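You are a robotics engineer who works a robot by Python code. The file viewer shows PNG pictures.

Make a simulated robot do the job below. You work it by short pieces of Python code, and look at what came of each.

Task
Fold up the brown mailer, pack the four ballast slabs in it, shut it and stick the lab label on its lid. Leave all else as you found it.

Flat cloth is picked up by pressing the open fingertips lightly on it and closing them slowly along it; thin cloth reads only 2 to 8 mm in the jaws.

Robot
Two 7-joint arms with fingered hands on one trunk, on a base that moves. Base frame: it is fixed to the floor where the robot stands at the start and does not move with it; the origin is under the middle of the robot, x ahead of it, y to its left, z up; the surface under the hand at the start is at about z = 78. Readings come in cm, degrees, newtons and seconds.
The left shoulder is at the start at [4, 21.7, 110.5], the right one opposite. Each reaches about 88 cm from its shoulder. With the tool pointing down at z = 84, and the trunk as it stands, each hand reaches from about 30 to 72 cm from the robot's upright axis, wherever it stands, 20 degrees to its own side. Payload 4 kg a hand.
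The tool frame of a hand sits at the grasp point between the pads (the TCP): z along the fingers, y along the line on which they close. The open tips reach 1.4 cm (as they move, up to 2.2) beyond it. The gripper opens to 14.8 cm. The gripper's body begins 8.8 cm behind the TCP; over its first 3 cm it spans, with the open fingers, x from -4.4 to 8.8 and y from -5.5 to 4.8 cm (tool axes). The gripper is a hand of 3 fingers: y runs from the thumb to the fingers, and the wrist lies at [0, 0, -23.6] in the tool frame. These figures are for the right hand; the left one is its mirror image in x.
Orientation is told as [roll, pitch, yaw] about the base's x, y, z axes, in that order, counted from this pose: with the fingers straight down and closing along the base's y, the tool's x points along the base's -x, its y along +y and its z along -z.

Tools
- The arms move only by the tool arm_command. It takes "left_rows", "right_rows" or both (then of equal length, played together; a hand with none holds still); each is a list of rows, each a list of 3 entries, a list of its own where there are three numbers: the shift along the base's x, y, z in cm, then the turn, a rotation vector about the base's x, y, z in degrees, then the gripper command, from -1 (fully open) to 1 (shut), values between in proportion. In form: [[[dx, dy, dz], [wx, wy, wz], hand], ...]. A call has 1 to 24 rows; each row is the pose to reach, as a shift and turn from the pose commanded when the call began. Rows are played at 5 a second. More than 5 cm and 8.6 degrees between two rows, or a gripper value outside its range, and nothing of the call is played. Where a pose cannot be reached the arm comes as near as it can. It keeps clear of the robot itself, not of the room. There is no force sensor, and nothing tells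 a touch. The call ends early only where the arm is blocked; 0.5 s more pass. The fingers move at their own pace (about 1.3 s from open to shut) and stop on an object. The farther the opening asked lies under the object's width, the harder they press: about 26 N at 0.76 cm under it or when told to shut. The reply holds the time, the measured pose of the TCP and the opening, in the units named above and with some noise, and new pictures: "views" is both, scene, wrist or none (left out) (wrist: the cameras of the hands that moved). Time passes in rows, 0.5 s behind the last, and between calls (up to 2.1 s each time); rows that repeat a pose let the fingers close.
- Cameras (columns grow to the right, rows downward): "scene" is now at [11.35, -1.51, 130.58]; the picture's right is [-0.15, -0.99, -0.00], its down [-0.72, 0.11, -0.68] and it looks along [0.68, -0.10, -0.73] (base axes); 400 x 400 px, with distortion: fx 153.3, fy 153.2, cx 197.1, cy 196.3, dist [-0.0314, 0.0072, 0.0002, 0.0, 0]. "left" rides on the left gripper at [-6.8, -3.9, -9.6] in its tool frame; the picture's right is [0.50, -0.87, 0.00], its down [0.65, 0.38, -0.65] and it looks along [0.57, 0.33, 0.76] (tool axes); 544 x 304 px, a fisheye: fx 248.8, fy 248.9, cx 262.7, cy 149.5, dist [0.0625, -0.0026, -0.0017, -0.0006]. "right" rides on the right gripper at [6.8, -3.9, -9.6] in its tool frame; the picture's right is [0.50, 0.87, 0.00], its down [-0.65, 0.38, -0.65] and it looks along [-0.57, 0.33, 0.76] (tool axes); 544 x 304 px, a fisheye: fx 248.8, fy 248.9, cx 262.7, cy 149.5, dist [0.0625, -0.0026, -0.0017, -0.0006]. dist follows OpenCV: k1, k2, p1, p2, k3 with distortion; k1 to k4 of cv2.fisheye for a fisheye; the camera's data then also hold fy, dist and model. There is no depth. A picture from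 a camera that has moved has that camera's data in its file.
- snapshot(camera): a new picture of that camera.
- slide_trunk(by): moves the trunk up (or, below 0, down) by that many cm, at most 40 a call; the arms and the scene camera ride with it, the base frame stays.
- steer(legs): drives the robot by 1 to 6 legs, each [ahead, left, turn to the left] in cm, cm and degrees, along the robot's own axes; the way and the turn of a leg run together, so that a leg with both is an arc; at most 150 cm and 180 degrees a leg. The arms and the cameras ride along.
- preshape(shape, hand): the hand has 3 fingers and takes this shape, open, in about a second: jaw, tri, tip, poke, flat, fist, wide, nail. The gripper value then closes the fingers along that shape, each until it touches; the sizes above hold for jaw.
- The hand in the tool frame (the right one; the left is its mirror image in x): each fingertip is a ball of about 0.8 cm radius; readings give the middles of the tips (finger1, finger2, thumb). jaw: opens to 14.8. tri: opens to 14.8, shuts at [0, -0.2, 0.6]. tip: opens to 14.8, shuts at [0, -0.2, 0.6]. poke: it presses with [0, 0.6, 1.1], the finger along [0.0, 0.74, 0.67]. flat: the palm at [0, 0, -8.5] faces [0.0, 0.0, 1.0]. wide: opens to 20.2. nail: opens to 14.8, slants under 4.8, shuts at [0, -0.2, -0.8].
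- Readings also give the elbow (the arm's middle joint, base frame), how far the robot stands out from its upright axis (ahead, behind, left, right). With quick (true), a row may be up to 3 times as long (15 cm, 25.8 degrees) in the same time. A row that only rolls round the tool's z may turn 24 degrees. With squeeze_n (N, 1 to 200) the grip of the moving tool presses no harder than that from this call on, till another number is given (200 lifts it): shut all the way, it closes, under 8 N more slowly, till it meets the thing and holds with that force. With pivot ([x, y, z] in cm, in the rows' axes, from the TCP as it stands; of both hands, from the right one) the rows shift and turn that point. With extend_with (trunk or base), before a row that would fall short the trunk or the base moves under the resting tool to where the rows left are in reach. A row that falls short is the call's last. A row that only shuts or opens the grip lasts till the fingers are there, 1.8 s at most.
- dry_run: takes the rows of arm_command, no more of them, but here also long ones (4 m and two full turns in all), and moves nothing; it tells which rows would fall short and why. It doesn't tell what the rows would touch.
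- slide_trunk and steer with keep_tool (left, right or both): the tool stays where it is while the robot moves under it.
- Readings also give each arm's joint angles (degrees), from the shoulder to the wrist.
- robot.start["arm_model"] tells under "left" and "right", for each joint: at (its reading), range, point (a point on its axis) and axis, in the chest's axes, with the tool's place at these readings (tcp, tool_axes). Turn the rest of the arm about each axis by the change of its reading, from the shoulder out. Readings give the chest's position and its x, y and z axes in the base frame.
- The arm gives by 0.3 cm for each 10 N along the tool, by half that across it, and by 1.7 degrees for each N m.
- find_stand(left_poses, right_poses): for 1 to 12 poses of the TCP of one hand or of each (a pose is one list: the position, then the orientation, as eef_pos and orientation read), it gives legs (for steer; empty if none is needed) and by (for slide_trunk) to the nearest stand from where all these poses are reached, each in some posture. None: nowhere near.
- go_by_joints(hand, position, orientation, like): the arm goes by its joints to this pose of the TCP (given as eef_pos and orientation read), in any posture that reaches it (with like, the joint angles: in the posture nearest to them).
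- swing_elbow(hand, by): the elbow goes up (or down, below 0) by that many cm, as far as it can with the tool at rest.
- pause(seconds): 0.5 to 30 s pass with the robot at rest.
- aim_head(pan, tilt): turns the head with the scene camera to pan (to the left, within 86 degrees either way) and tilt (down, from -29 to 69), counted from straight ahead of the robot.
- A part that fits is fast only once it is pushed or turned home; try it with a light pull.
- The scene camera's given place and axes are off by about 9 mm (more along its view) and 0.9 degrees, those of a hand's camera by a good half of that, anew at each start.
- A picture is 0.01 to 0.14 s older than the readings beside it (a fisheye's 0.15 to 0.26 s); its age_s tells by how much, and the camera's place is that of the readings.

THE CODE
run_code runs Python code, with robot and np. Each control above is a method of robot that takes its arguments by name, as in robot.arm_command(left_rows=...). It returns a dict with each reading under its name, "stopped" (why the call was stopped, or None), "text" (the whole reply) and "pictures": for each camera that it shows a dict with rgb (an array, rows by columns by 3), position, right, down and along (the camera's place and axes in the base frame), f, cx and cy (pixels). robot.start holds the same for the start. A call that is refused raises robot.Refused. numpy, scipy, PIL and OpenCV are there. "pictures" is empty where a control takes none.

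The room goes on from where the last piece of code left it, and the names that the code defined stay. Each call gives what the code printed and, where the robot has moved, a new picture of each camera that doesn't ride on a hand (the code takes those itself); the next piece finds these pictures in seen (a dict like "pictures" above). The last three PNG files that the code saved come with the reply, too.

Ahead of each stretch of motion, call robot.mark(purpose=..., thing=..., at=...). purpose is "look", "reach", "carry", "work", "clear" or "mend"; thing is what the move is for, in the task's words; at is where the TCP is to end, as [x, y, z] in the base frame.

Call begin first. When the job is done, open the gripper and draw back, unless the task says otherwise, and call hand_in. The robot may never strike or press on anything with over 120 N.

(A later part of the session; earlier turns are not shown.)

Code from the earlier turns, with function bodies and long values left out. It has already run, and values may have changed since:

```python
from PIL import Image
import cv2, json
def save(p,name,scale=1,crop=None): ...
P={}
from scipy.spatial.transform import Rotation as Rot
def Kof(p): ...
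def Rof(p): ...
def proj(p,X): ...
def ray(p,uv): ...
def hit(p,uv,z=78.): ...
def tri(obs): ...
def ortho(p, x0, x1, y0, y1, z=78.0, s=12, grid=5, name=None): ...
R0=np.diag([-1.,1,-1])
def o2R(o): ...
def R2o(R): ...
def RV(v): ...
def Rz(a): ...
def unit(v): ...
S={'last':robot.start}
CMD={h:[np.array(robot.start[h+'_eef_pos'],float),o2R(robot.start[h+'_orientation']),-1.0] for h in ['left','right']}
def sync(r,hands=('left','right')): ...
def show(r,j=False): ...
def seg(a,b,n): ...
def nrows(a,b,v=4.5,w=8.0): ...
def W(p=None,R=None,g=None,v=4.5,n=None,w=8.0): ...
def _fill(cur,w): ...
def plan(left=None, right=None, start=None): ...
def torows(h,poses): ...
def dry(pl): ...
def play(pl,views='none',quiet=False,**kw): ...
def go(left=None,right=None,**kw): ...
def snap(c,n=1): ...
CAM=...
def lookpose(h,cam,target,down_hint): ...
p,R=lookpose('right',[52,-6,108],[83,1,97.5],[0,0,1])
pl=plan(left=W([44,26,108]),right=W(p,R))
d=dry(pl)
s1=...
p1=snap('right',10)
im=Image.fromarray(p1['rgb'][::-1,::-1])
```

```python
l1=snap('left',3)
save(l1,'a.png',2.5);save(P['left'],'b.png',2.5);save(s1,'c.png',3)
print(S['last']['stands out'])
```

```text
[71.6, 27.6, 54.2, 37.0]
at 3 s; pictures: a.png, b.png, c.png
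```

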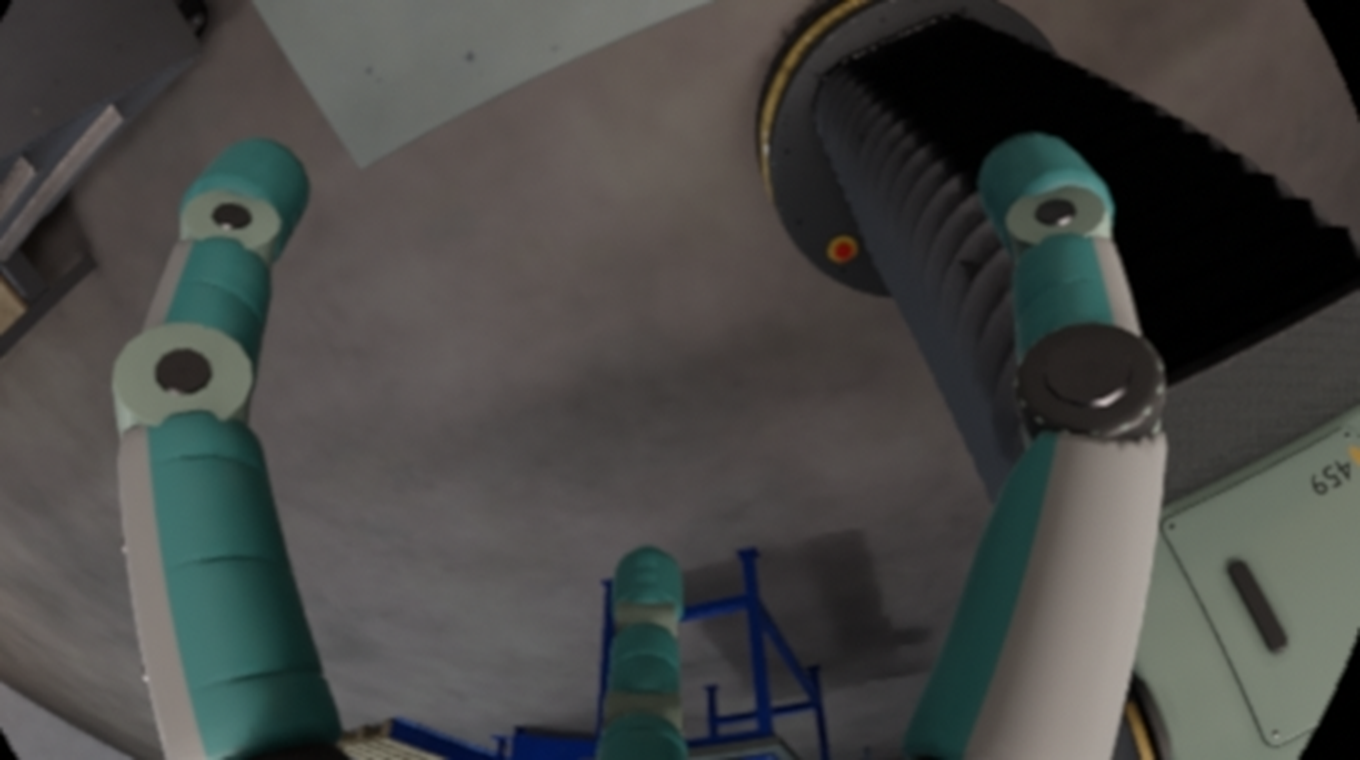

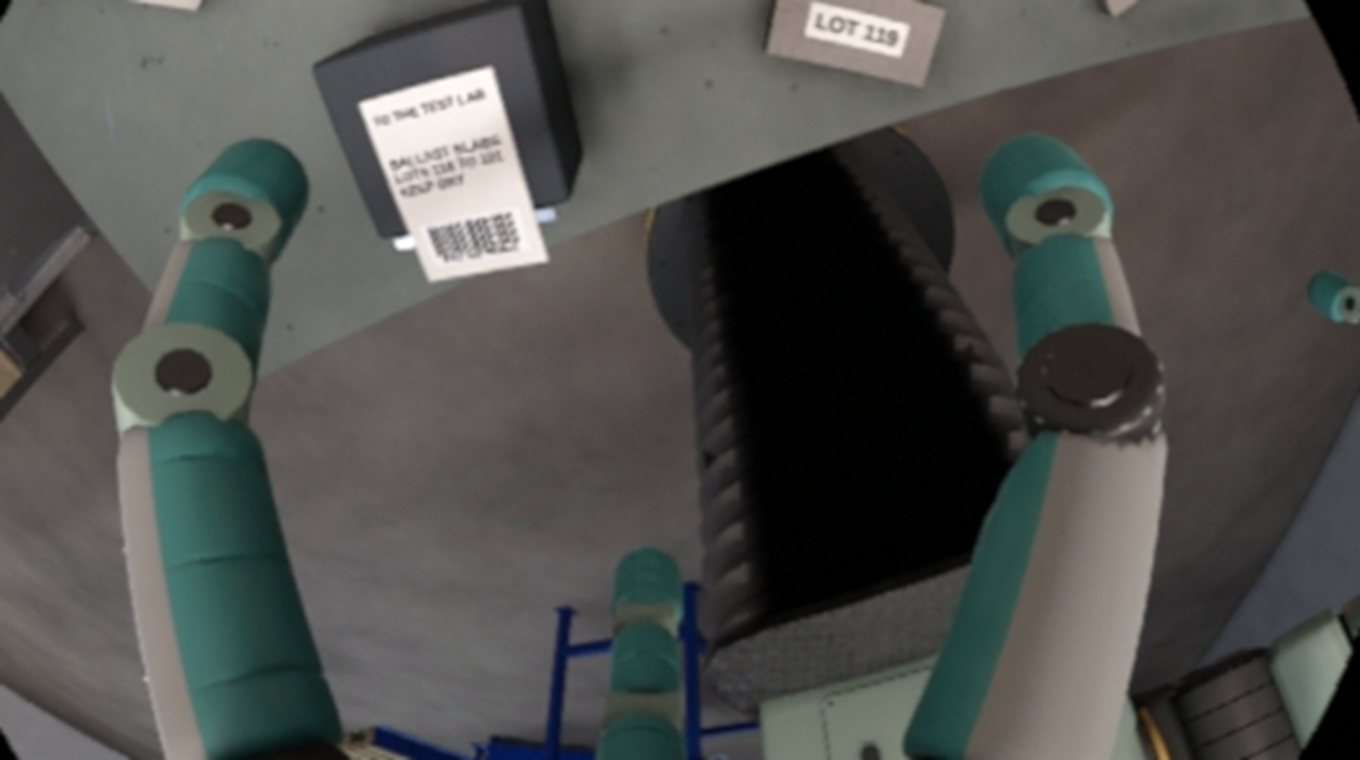

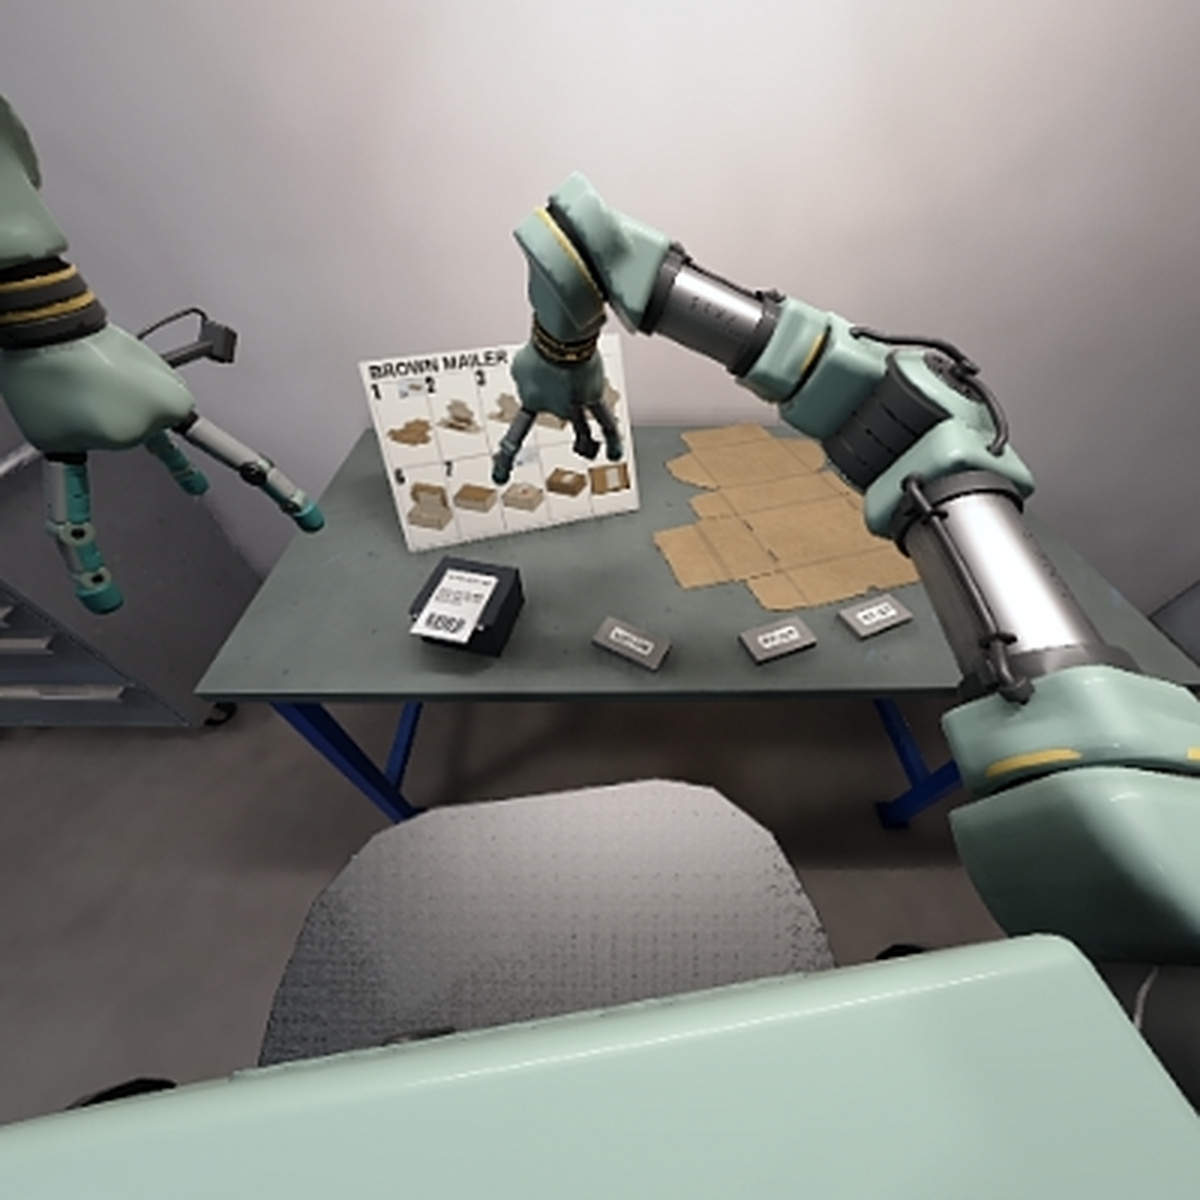

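```python
for z in (88,92,96,100):
    print(z,np.round(hit(P['left'],np.array([(740,640),(968,563)])/2.5,z),1).tolist(),np.round(hit(l1,np.array([(1170,388),(1355,290)])/2.5,z),1).tolist(),np.round(hit(s1,np.array([(450,810),(650,779)])/3,z),1).tolist())
print('table edge',hit(s1,np.array([(196,692),(600,692),(950,688)])/3,78), hit(P['scene'],[(395,227),(345,162),(123,143),(66,231)],78))
print('legs',hit(s1,np.array([(890,820)])/3,0))
# label corners
sc=[(448,569),(497,577),(469,643),(409,631)]
lf=[(360,103),(493,68),(549,261),(429,282)]
for a,b in zip(sc,lf): print(tri([(s1,np.array(a)/3-.33),(P['left'],np.array(b)/2.5-.3)]))
print(tri([(s1,np.array((196,692))/3-.33),(l1,np.array((363,168))/2.5-.3)]))
```

```text
88 [[-0.0, 18.9, 88.0], [1.4, -6.0, 88.0]] [[6.5, 0.4, 88.0], [6.9, -20.7, 88.0]] [[26.2, 9.1, 88.0], [26.3, -8.9, 88.0]]
92 [[8.1, 15.6, 92.0], [9.3, -5.8, 92.0]] [[12.4, 3.4, 92.0], [12.8, -14.9, 92.0]] [[24.8, 8.2, 92.0], [24.9, -8.2, 92.0]]
96 [[16.3, 12.3, 96.0], [17.3, -5.6, 96.0]] [[18.4, 6.3, 96.0], [18.7, -9.1, 96.0]] [[23.4, 7.2, 96.0], [23.5, -7.4, 96.0]]
100 [[24.4, 9.1, 100.0], [25.2, -5.4, 100.0]] [[24.3, 9.3, 100.0], [24.6, -3.3, 100.0]] [[22.0, 6.2, 100.0], [22.1, -6.7, 100.0]]
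table edge [[ 49.0766197   45.67762711  78.        ]
 [ 41.69397127  -6.86193486  78.        ]
 [ 35.34853153 -52.76044636  78.        ]] [[  31.30975518  -85.64359557   78.        ]
 [  75.1414226  -102.27428543   78.        ]
 [ 118.65536767   35.71631408   78.        ]
 [  48.97578103   45.29071907   78.        ]]
legs [[ 36.63082266 -85.97773927   0.        ]]
(array([59.19787545, 12.13810199, 86.36018618]), [0.31191852459435065, 0.31191852459434416])
(array([56.5836177 ,  5.37223807, 86.31156239]), [0.22788600800219666, 0.22788600800219475])
(array([46.09921814,  9.05178416, 86.24522141]), [0.5232963961505624, 0.523296396150559])
(array([48.83125783, 16.17666019, 86.40597356]), [0.3476956807024067, 0.34769568070240187])
(array([48.4366586 , 46.00073451, 79.31820299]), [1.016948477991075, 1.016948477991075])
at 3 s; pictures: none, as the robot has not moved
```

```python
robot.mark(purpose='reach',thing='brown mailer',at=[70,-53,104])
r=robot.steer(legs=[[3.8,-56.3,6]]);sync(r);show(r,True);print(r['robot x, y, heading'],r['chest position'],r['head pan, tilt'])
s2=snap('scene',4);save(s2,'a.png',3)
```

```text
t 6.7 stopped None
  left [ 47.84 -26.32 108.17] [-0.2, 0.1, 5.6] w 14.8 err [0. 0. 0.] 0.0 ('J', [129.9, 47.6, -106.5, 103.4, -102.6, 120.3, -77.3], 'elb', [27.02, -7.93, 126.7])
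  right [ 69.94 -53.83 103.66] [16.2, -26.4, -15.4] w 14.77 err [0. 0. 0.] 0.0 ('J', [95.5, 17.4, -72.4, 86.7, -148.2, 112.0, 136.6], 'elb', [48.91, -82.56, 114.95])
[6.85, -57.03, 5.6] [7.23, -56.52, 110.45] [-8.4, 46.7]
at 7 s; pictures: scene, a.png
```

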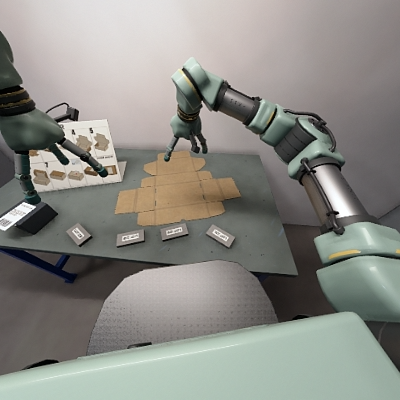

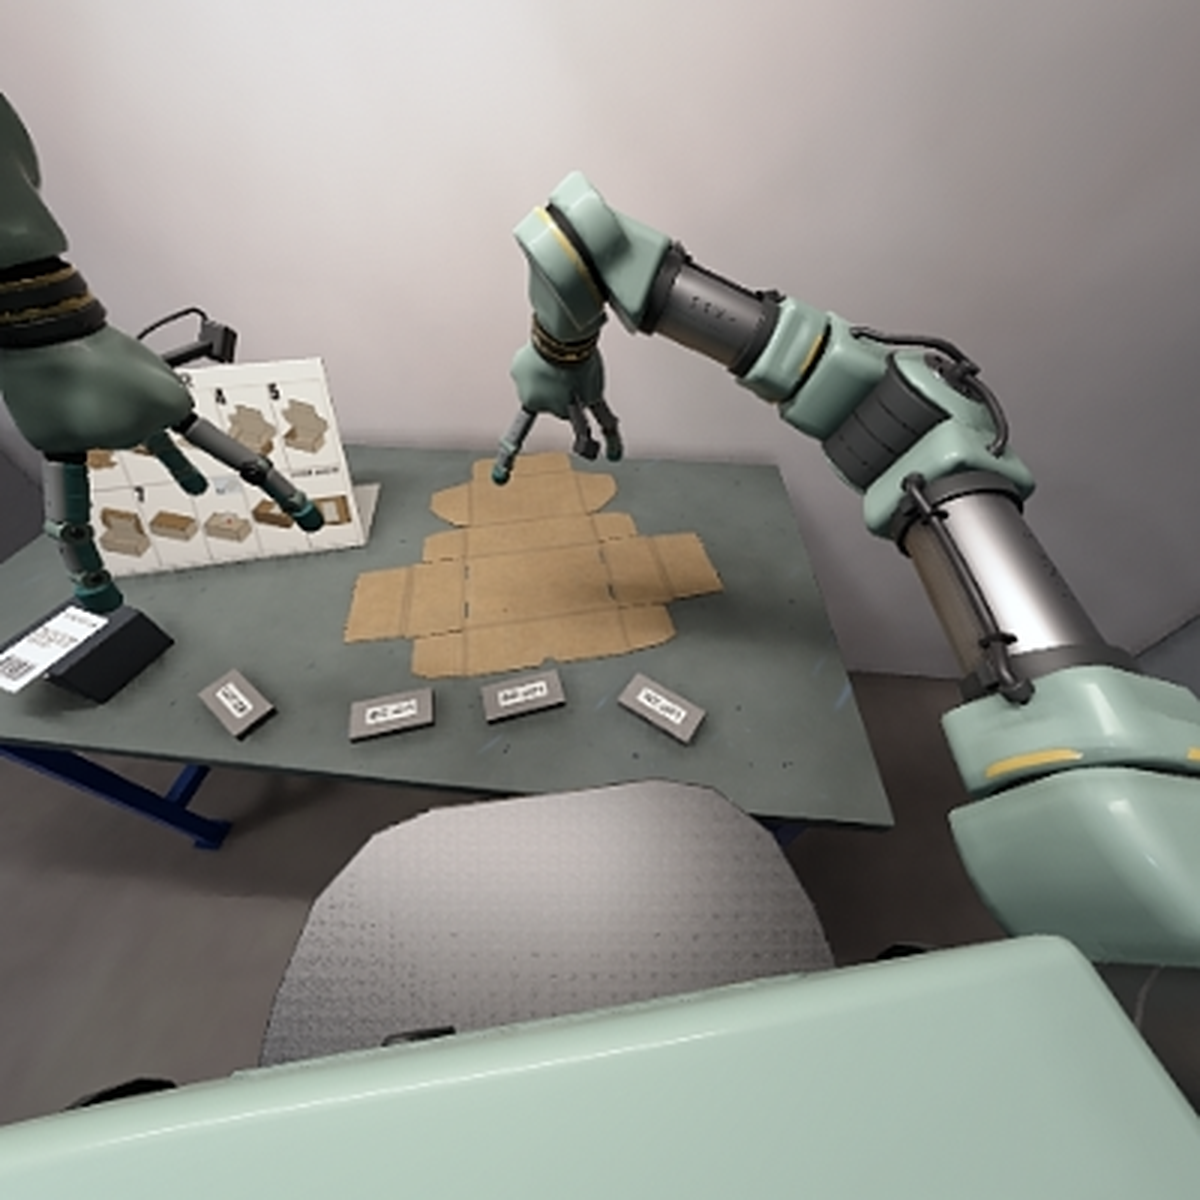

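```python
s2=snap('scene',8)
ortho(s2,35,115,-90,-10,z=78.2,name='a.png',s=15)
r2=snap('right',3);save(r2,'b.png',2.5)
```

```text
at 7 s; pictures: a.png, b.png
```

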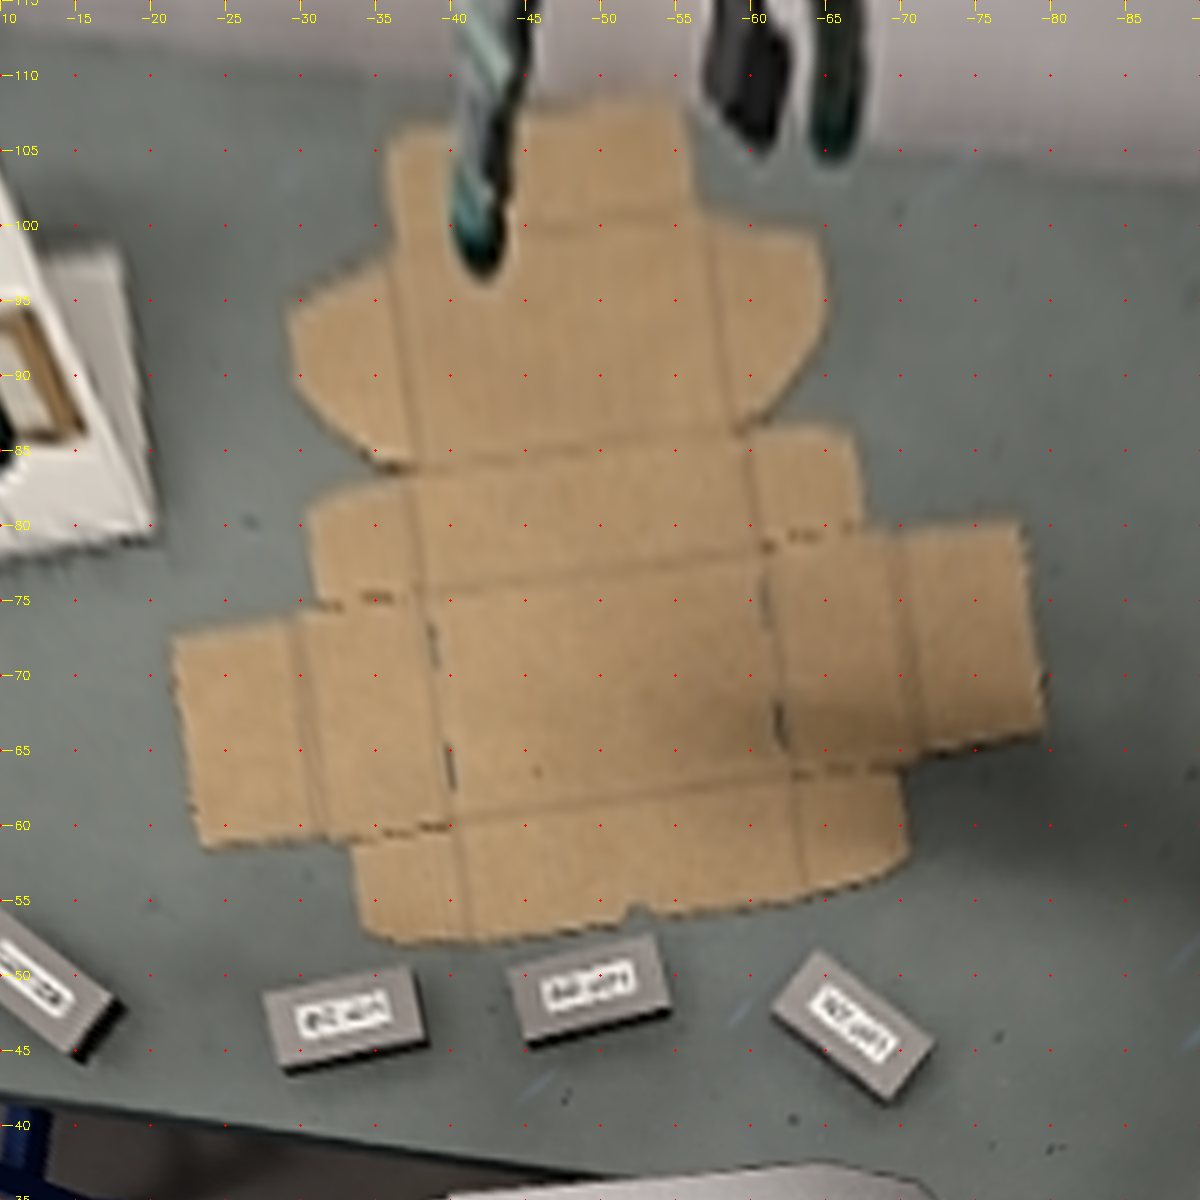

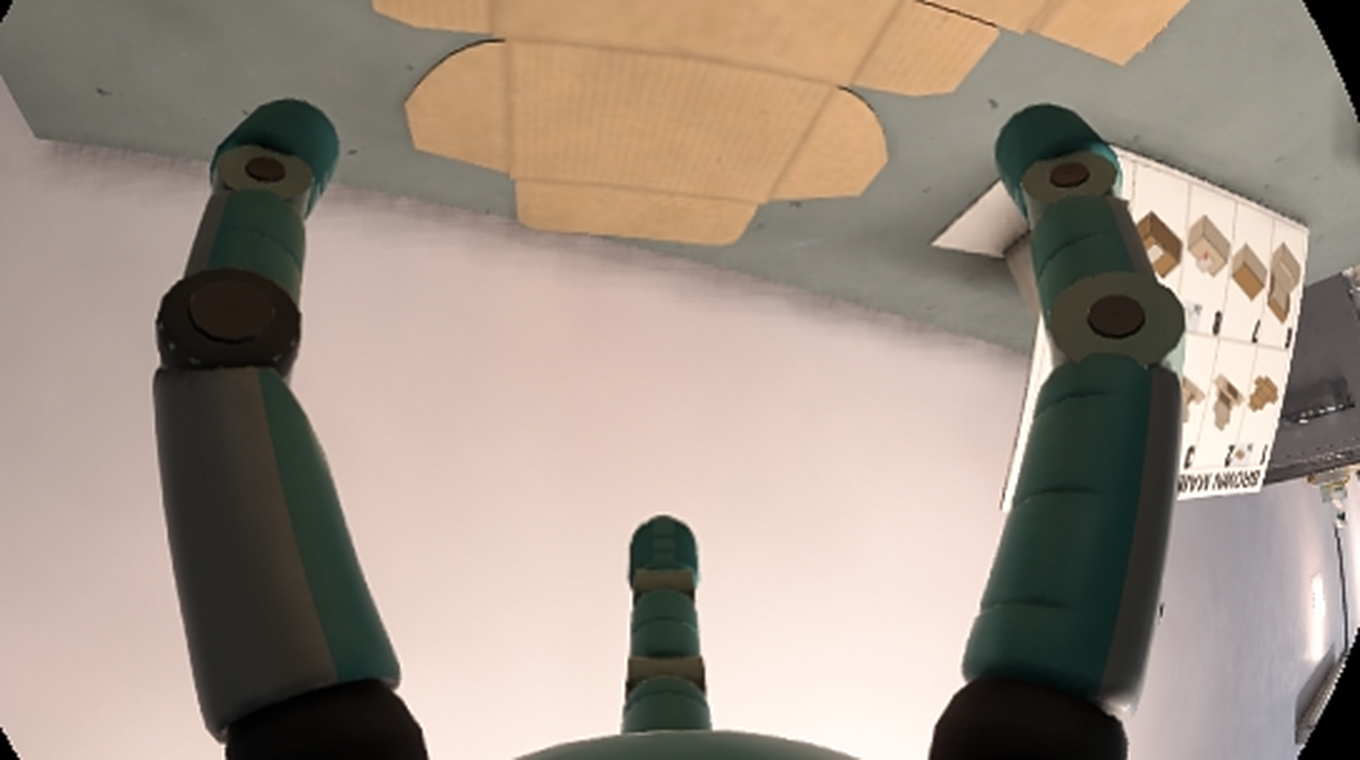

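```python
BX={'c':np.array([69.2,-50.6,78.0]),'a':7.3}
def B(u,v,z): return BX['c']+Rz(BX['a'])@np.array([u,v,z],float)
def toB(p): return (np.array(p,float)-BX['c'])@Rz(BX['a'])
def O(yaw,tdir=0,tilt=0):
    # yaw and lean direction of the wrist in the box frame
    d=np.array([np.cos(np.radians(tdir)),np.sin(np.radians(tdir)),0])
    return Rz(BX['a'])@RV(np.cross([0,0,1],d)*tilt)@Rz(yaw)@R0
def gw(w): return 1-2*w/14.8
def orthoB(p,u0,u1,v0,v1,z=0.,s=20,grid=5,name=None):
    q=dict(p);q['position']=toB(p['position'])
    for k in ['right','down','along']: q[k]=np.array(p[k])@Rz(BX['a'])
    return ortho(q,u0,u1,v0,v1,z,s,grid,name)
pl=plan(left=W(B(1,8,12),O(90,110,25),1),right=W(B(-14,-7,12),O(30),gw(4.4)))
d=dry(pl)
dry(plan(left=[W(B(1,8,12),O(90,110,25),1),W(B(3,6,1.5))],right=[W(B(-14,-7,12),O(30),gw(4.4)),W(B(-14,-6.5,0.5)),W(B(-2,-6.5,7))]))
```

```text
12 rows; every row is in reach
left fingertips at the last pose, as now bent (base frame): [[64.7, -37.0, 86.0], [66.0, -50.0, 91.7], [77.4, -41.6, 90.6]]
right fingertips at the last pose, as now bent (base frame): [[48.1, -60.6, 89.4], [59.4, -51.9, 89.4], [61.2, -66.0, 89.4]]
19 rows; every row is in reach
left fingertips at the last pose, as now bent (base frame): [[66.9, -38.7, 75.5], [68.2, -51.7, 81.2], [79.6, -43.3, 80.1]]
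right fingertips at the last pose, as now bent (base frame): [[59.9, -58.5, 84.4], [71.2, -49.9, 84.4], [73.0, -64.0, 84.4]]
at 7 s; pictures: scene
```

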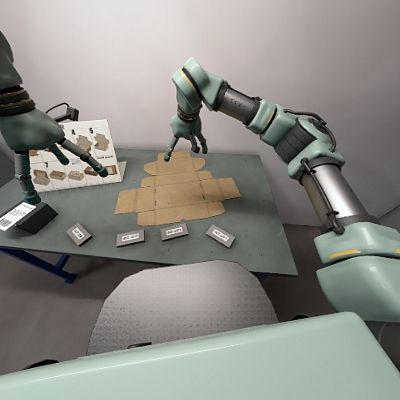

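```python
robot.mark(purpose='reach',thing='front wall of the brown mailer',at=[float(x) for x in B(-14,-7,10)])
r=robot.preshape(shape='nail',hand='right');print(r['right_fingertips'],r['right_grip_width'])
r=go(left=W(B(1,9,12),O(90,110,25),1),right=W(B(-14,-7,10),O(30),gw(4.4)))
print(r['right_fingertips'],r['left_fingertips'])
l3=snap('left',3);r3=snap('right',3);s3=snap('scene',4)
save(l3,'a.png',2.5);save(r3,'b.png',2.5);save(s3,'c.png',5,(80,70,300,260))
```

```text
[[7.06, 4.04, 0.55], [-7.2, 4.04, 0.62], [0.1, -8.17, 0.58]] 14.77
t 10.7 stopped None
  left [ 69.09 -41.65  89.77] [-8.6, 23.1, 95.6] w 0.72 err [ 0.04 -0.1  -0.23] 0.5 ('J', [90.2, 27.1, -87.8, 72.5, -104.1, 82.4, 21.6], 'elb', [41.05, -17.49, 110.6])
  right [ 56.16 -59.52  88.21] [0.4, 0.2, 37.2] w 4.65 err [-0.04 -0.2   0.21] 0.5 ('J', [89.1, 24.0, -85.9, 99.5, -128.1, 114.8, 95.8], 'elb', [48.44, -86.74, 109.93])
[[2.65, 1.51, -0.79], [-2.63, 1.5, -0.85], [0.01, -3.2, -0.69]] [[-0.64, 0.42, 0.54], [0.78, 0.4, 0.6], [-0.01, -1.51, 0.58]]
at 11 s; pictures: scene, a.png, b.png, c.png
```

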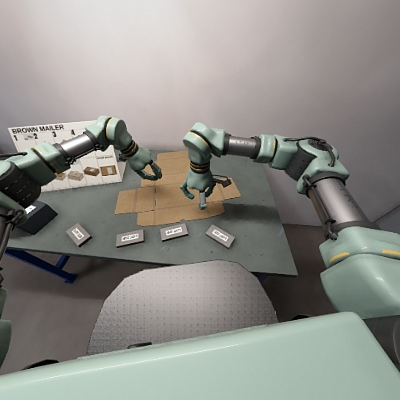

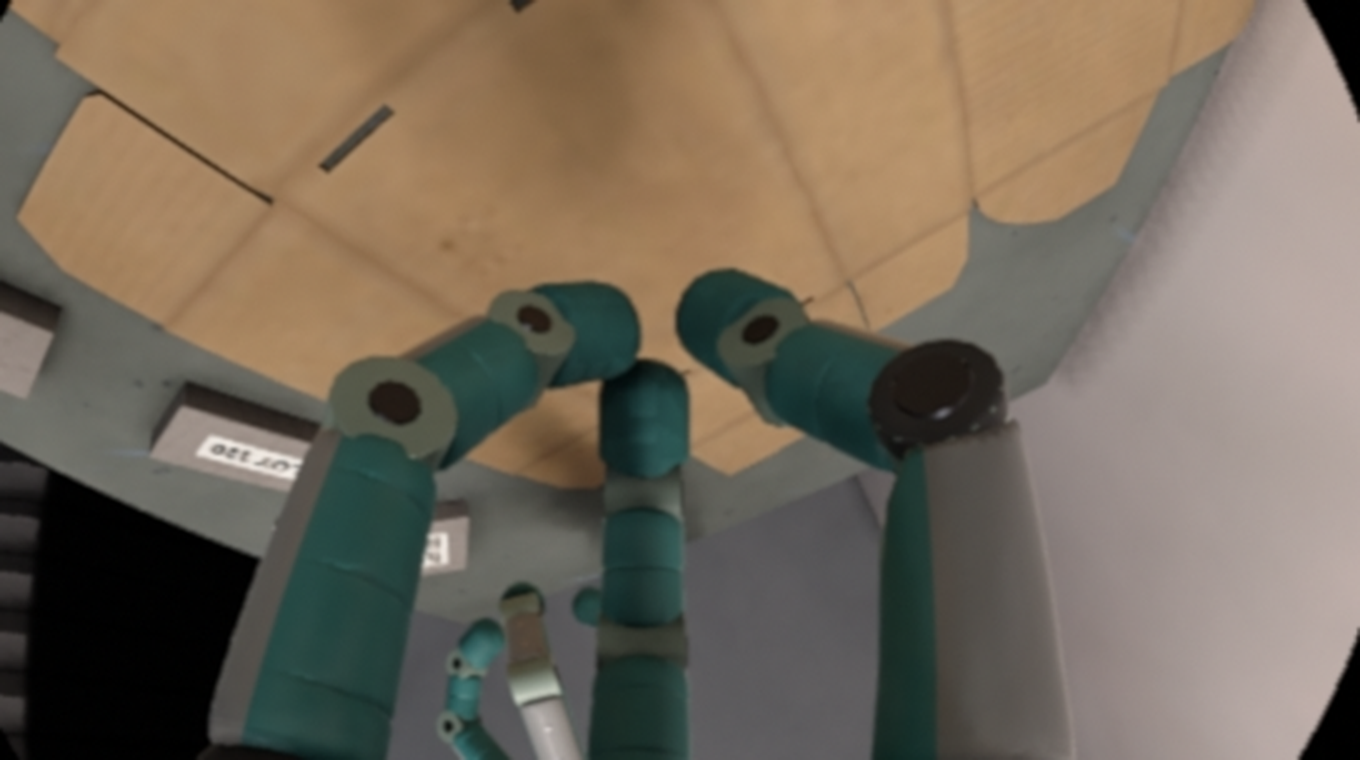

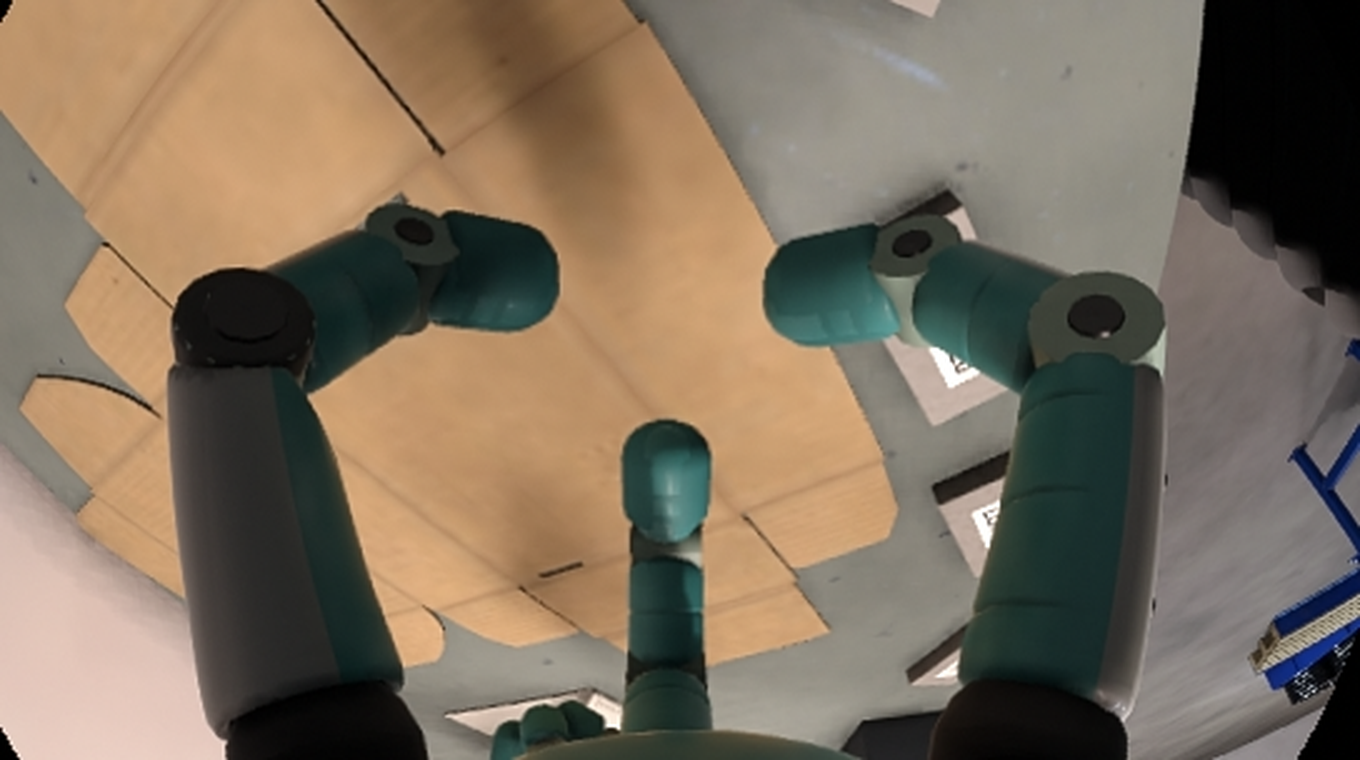

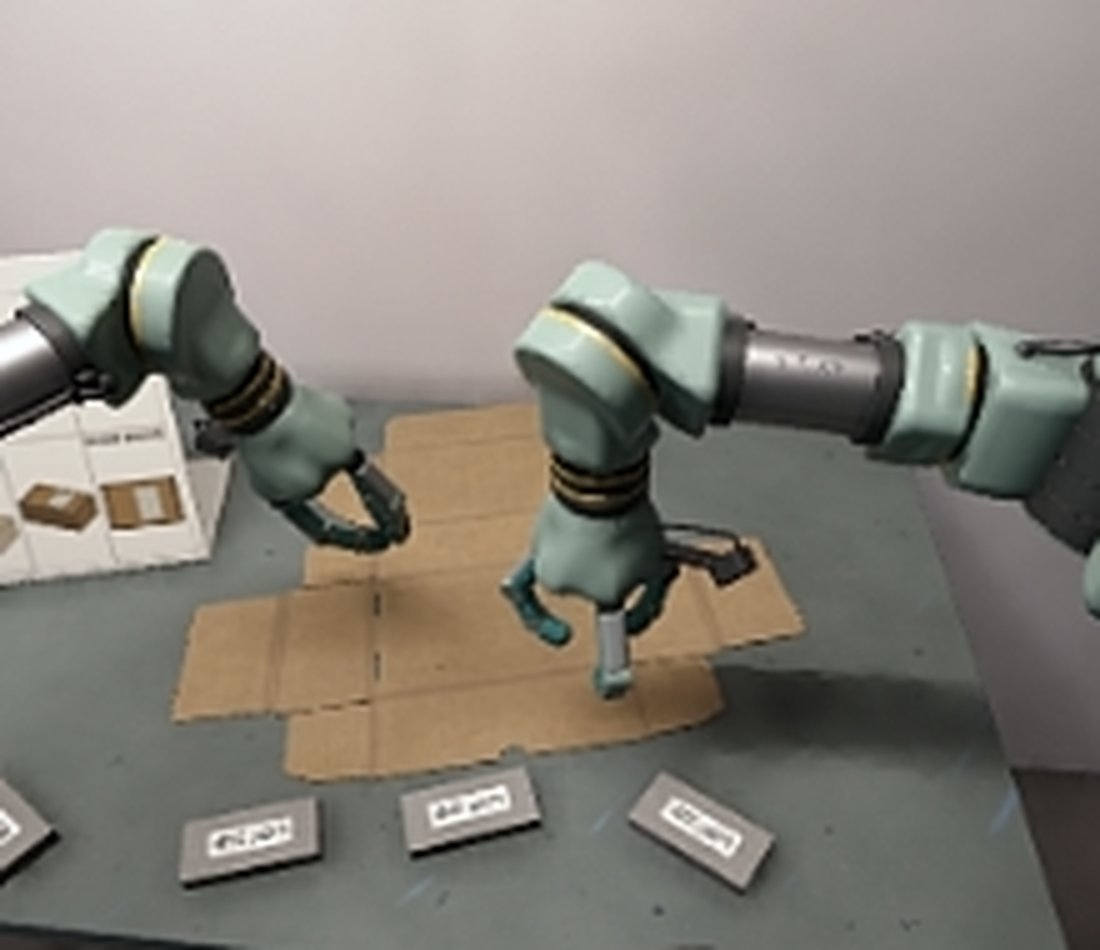

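```python
l3=snap('left',4);r3=snap('right',4)
orthoB(r3,-24,26,-32,32,z=0.15,s=22,name='a.png')
orthoB(l3,-24,42,-32,32,z=0.15,s=20,name='b.png')
orthoB(P['right'],-24,42,-32,32,z=0.15,s=20,name='c.png')
```

```text
at 11 s; pictures: a.png, b.png, c.png
```

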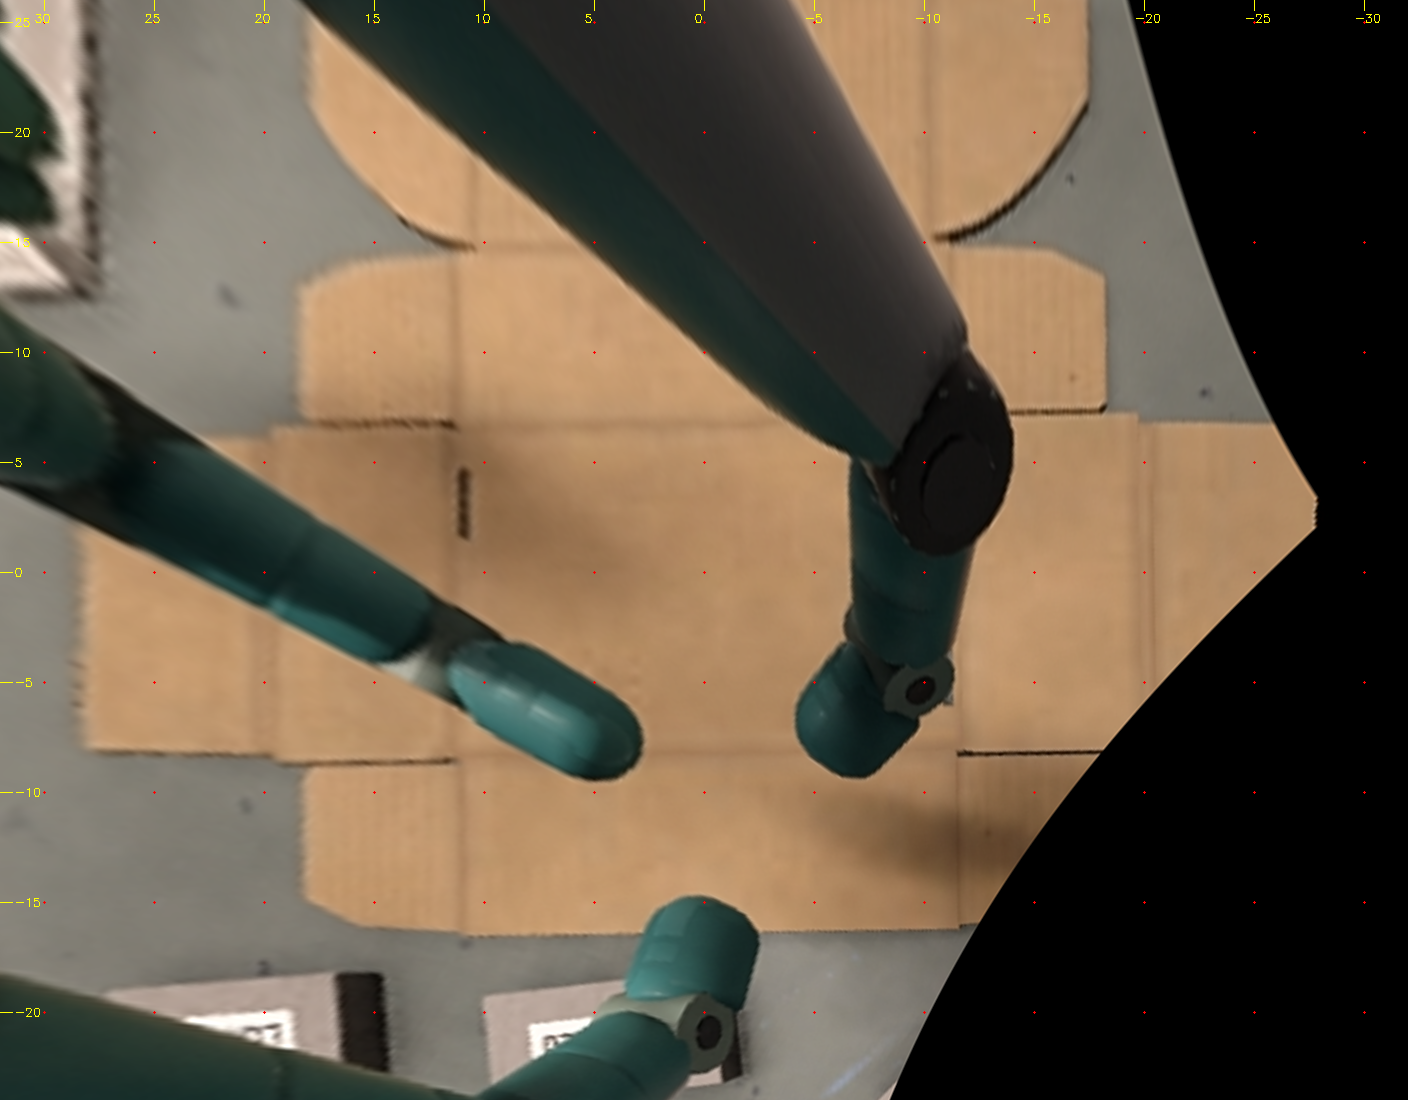

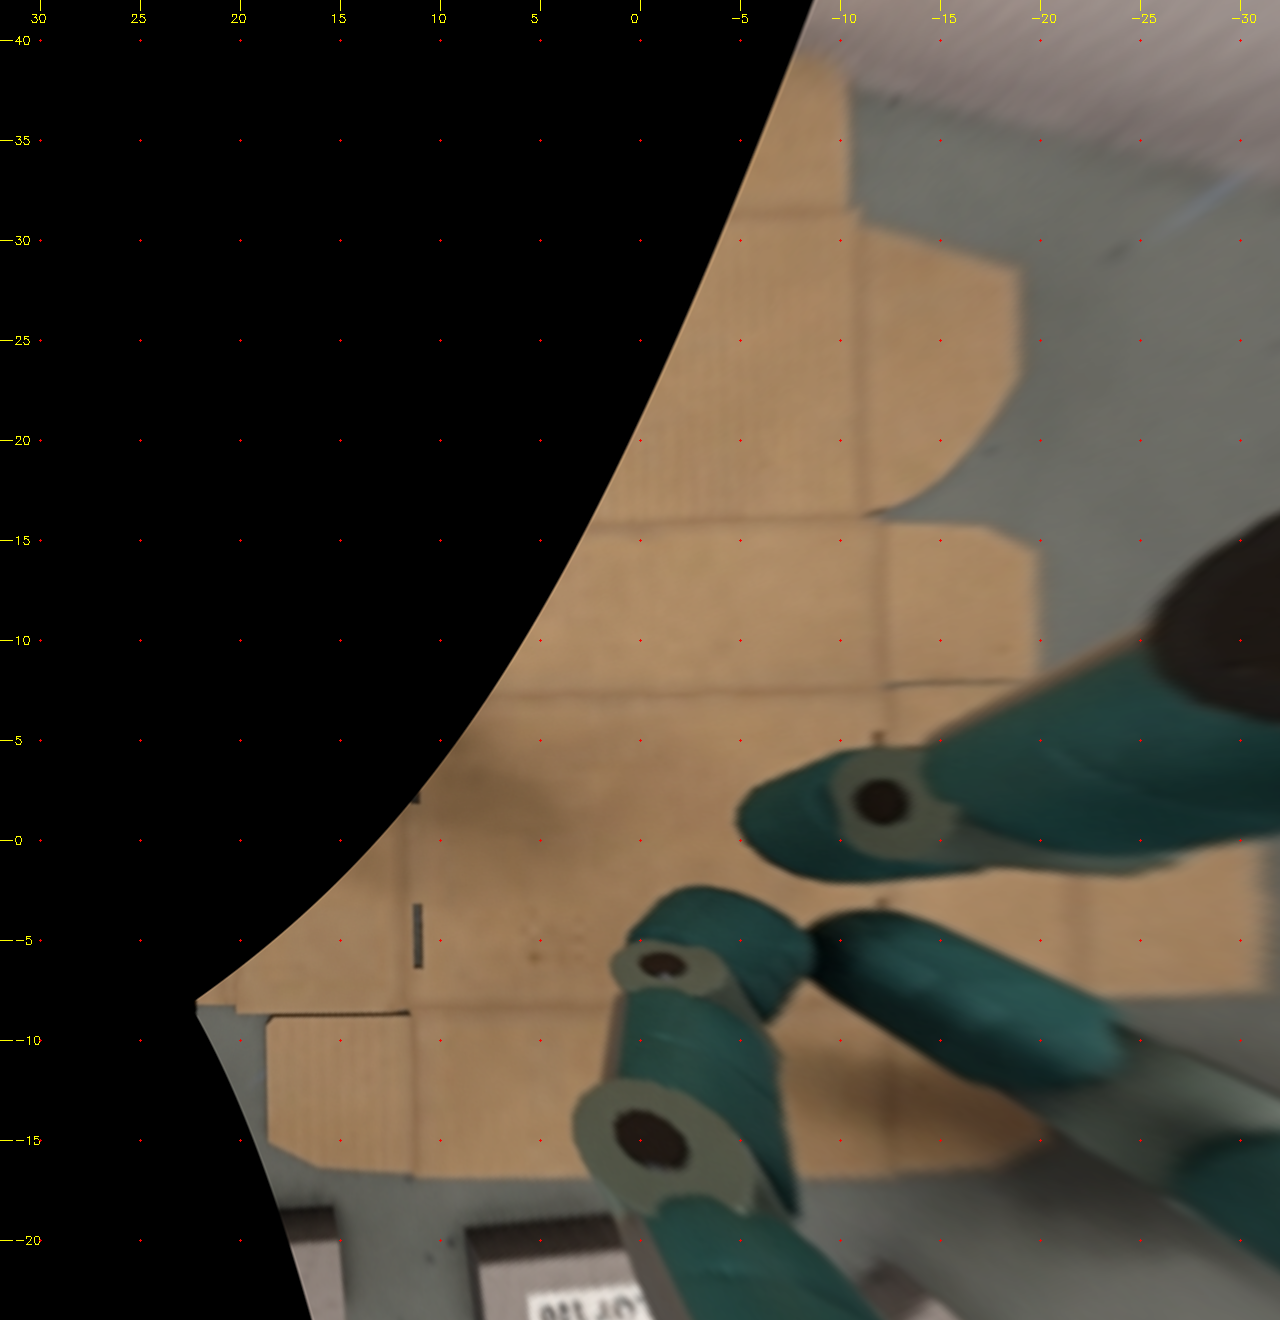

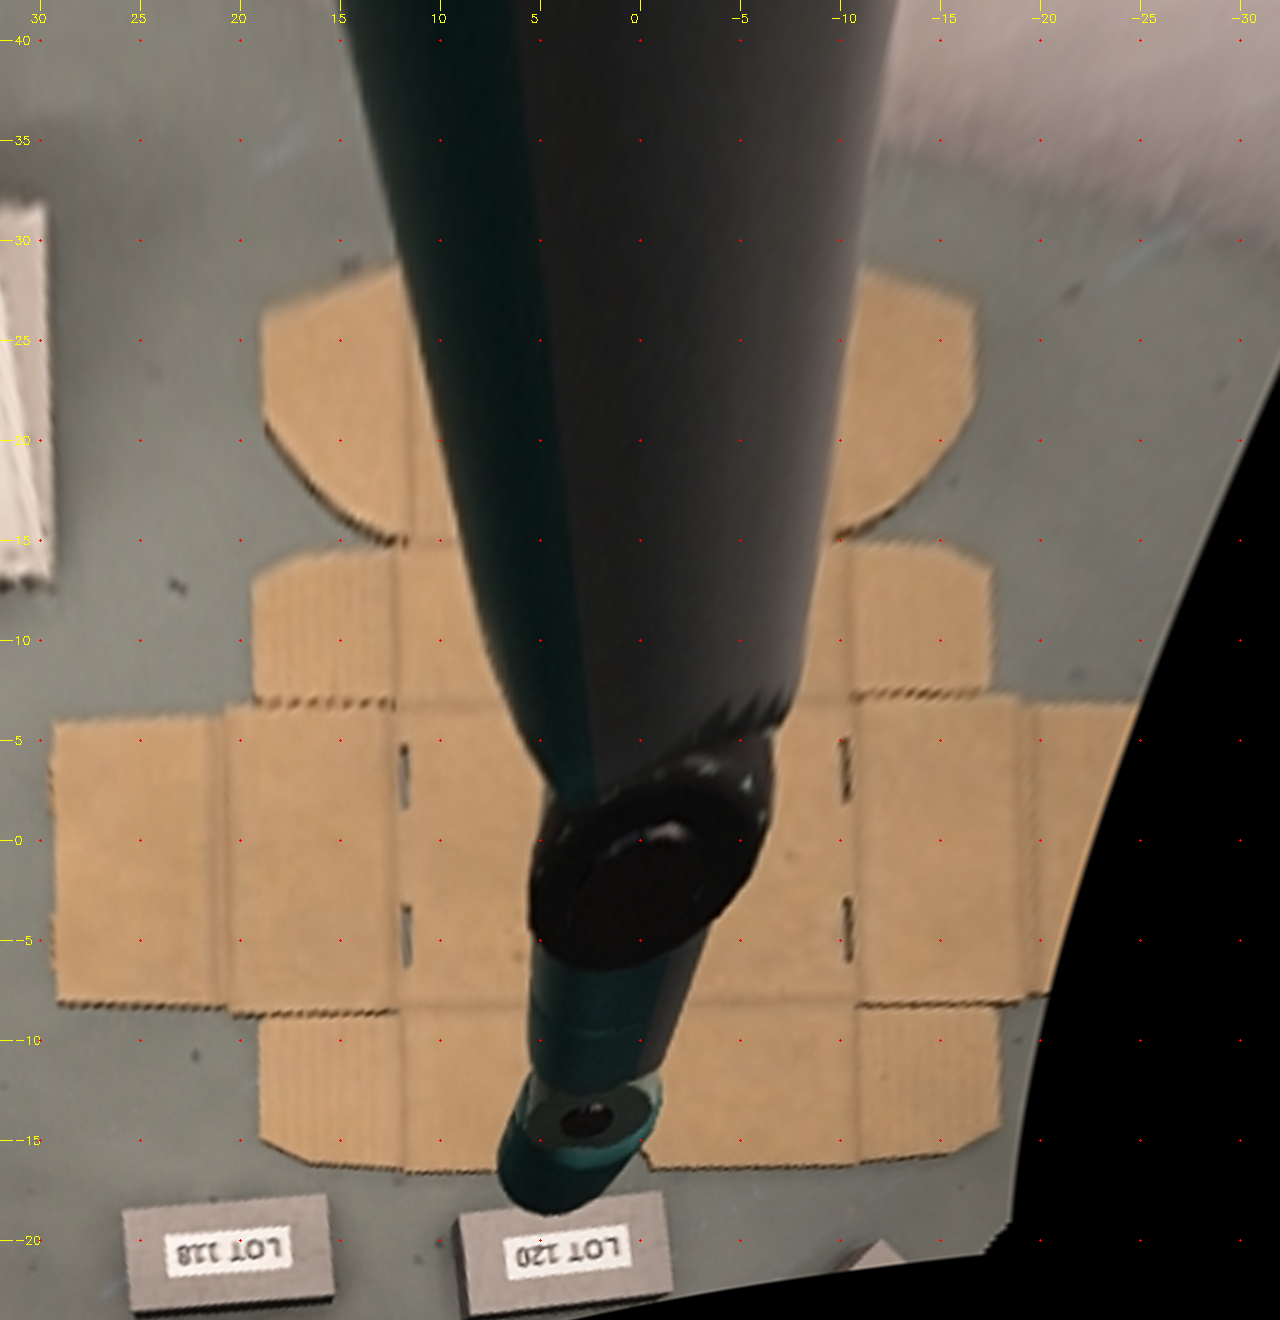

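```python
def toolcam(h,p):
    u,s,vt=np.linalg.svd(CAM[h][1]);C=u@vt
    q=dict(p);q['position']=CAM[h][0].copy();q['right'],q['down'],q['along']=C
    return q
def sphere_outline(p,c,rad):
    d=np.array(c)-p['position'];L=np.linalg.norm(d);d/=L
    a=unit(np.cross(d,[0.3,0.5,0.1]));b=np.cross(d,a);t=np.linspace(0,2*np.pi,40)
    return proj(p,np.array(c)-d*rad*rad/L+rad*np.sqrt(1-(rad/L)**2)*(np.outer(np.cos(t),a)+np.outer(np.sin(t),b)))
def overlay(p,polys,name,sc=3,crop=None,cols=None):
    im=cv2.resize(p['rgb'],None,fx=sc,fy=sc,interpolation=cv2.INTER_CUBIC)
    for i,pl_ in enumerate(polys):
        c=(255,0,0) if cols is None else cols[i]
        cv2.polylines(im,[np.round(np.clip((pl_+.5)*sc-.5,-5000,5000)*8).astype(np.int32)],False,c,1,cv2.LINE_AA,3)
    im=Image.fromarray(im)
    if crop: im=im.crop([int(c*sc) for c in crop])
    im.save(name)
rr=robot.snapshot(camera='left');print(rr['left_fingertips'],rr['right_fingertips'],rr['left_eef_pos'],rr['right_eef_pos'])
tips_open=[[7.1,4.1,.6],[-7.1,4.1,.6],[0,-8.2,.6]]
tips_r3=rr['right_fingertips'];tips_l3=rr['left_fingertips']
overlay(r3,[sphere_outline(toolcam('right',r3),t,.8) for t in tips_r3],'a.png')
overlay(r2,[sphere_outline(toolcam('right',r3),t,.8) for t in tips_open],'b.png')
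overlay(l3,[sphere_outline(toolcam('left',l3),t,.8) for t in tips_l3],'c.png')
```

```text
Traceback (most recent call last):
  File "code13", line 18, in <module>
    rr=robot.snapshot(camera='left');print(rr['left_fingertips'],rr['right_fingertips'],rr['left_eef_pos'],rr['right_eef_pos'])
                                           ~~^^^^^^^^^^^^^^^^^^^
KeyError: 'left_fingertips'
at 11 s; pictures: none, as the robot has not moved
```

```python
print(rr.keys(),rr['text'])
tips_open=[[7.1,4.1,.6],[-7.1,4.1,.6],[0,-8.2,.6]]
tips_r3=S['last']['right_fingertips'];tips_l3=S['last']['left_fingertips']
overlay(r3,[sphere_outline(toolcam('right',r3),t,.8) for t in tips_r3],'a.png')
overlay(r2,[sphere_outline(toolcam('right',r3),t,.8) for t in tips_open],'b.png')
overlay(l3,[sphere_outline(toolcam('left',l3),t,.8) for t in tips_l3],'c.png')
```

```text
dict_keys(['stopped', 'text', 'taken', 'pictures']) taken
at 11 s; pictures: a.png, b.png, c.png
```

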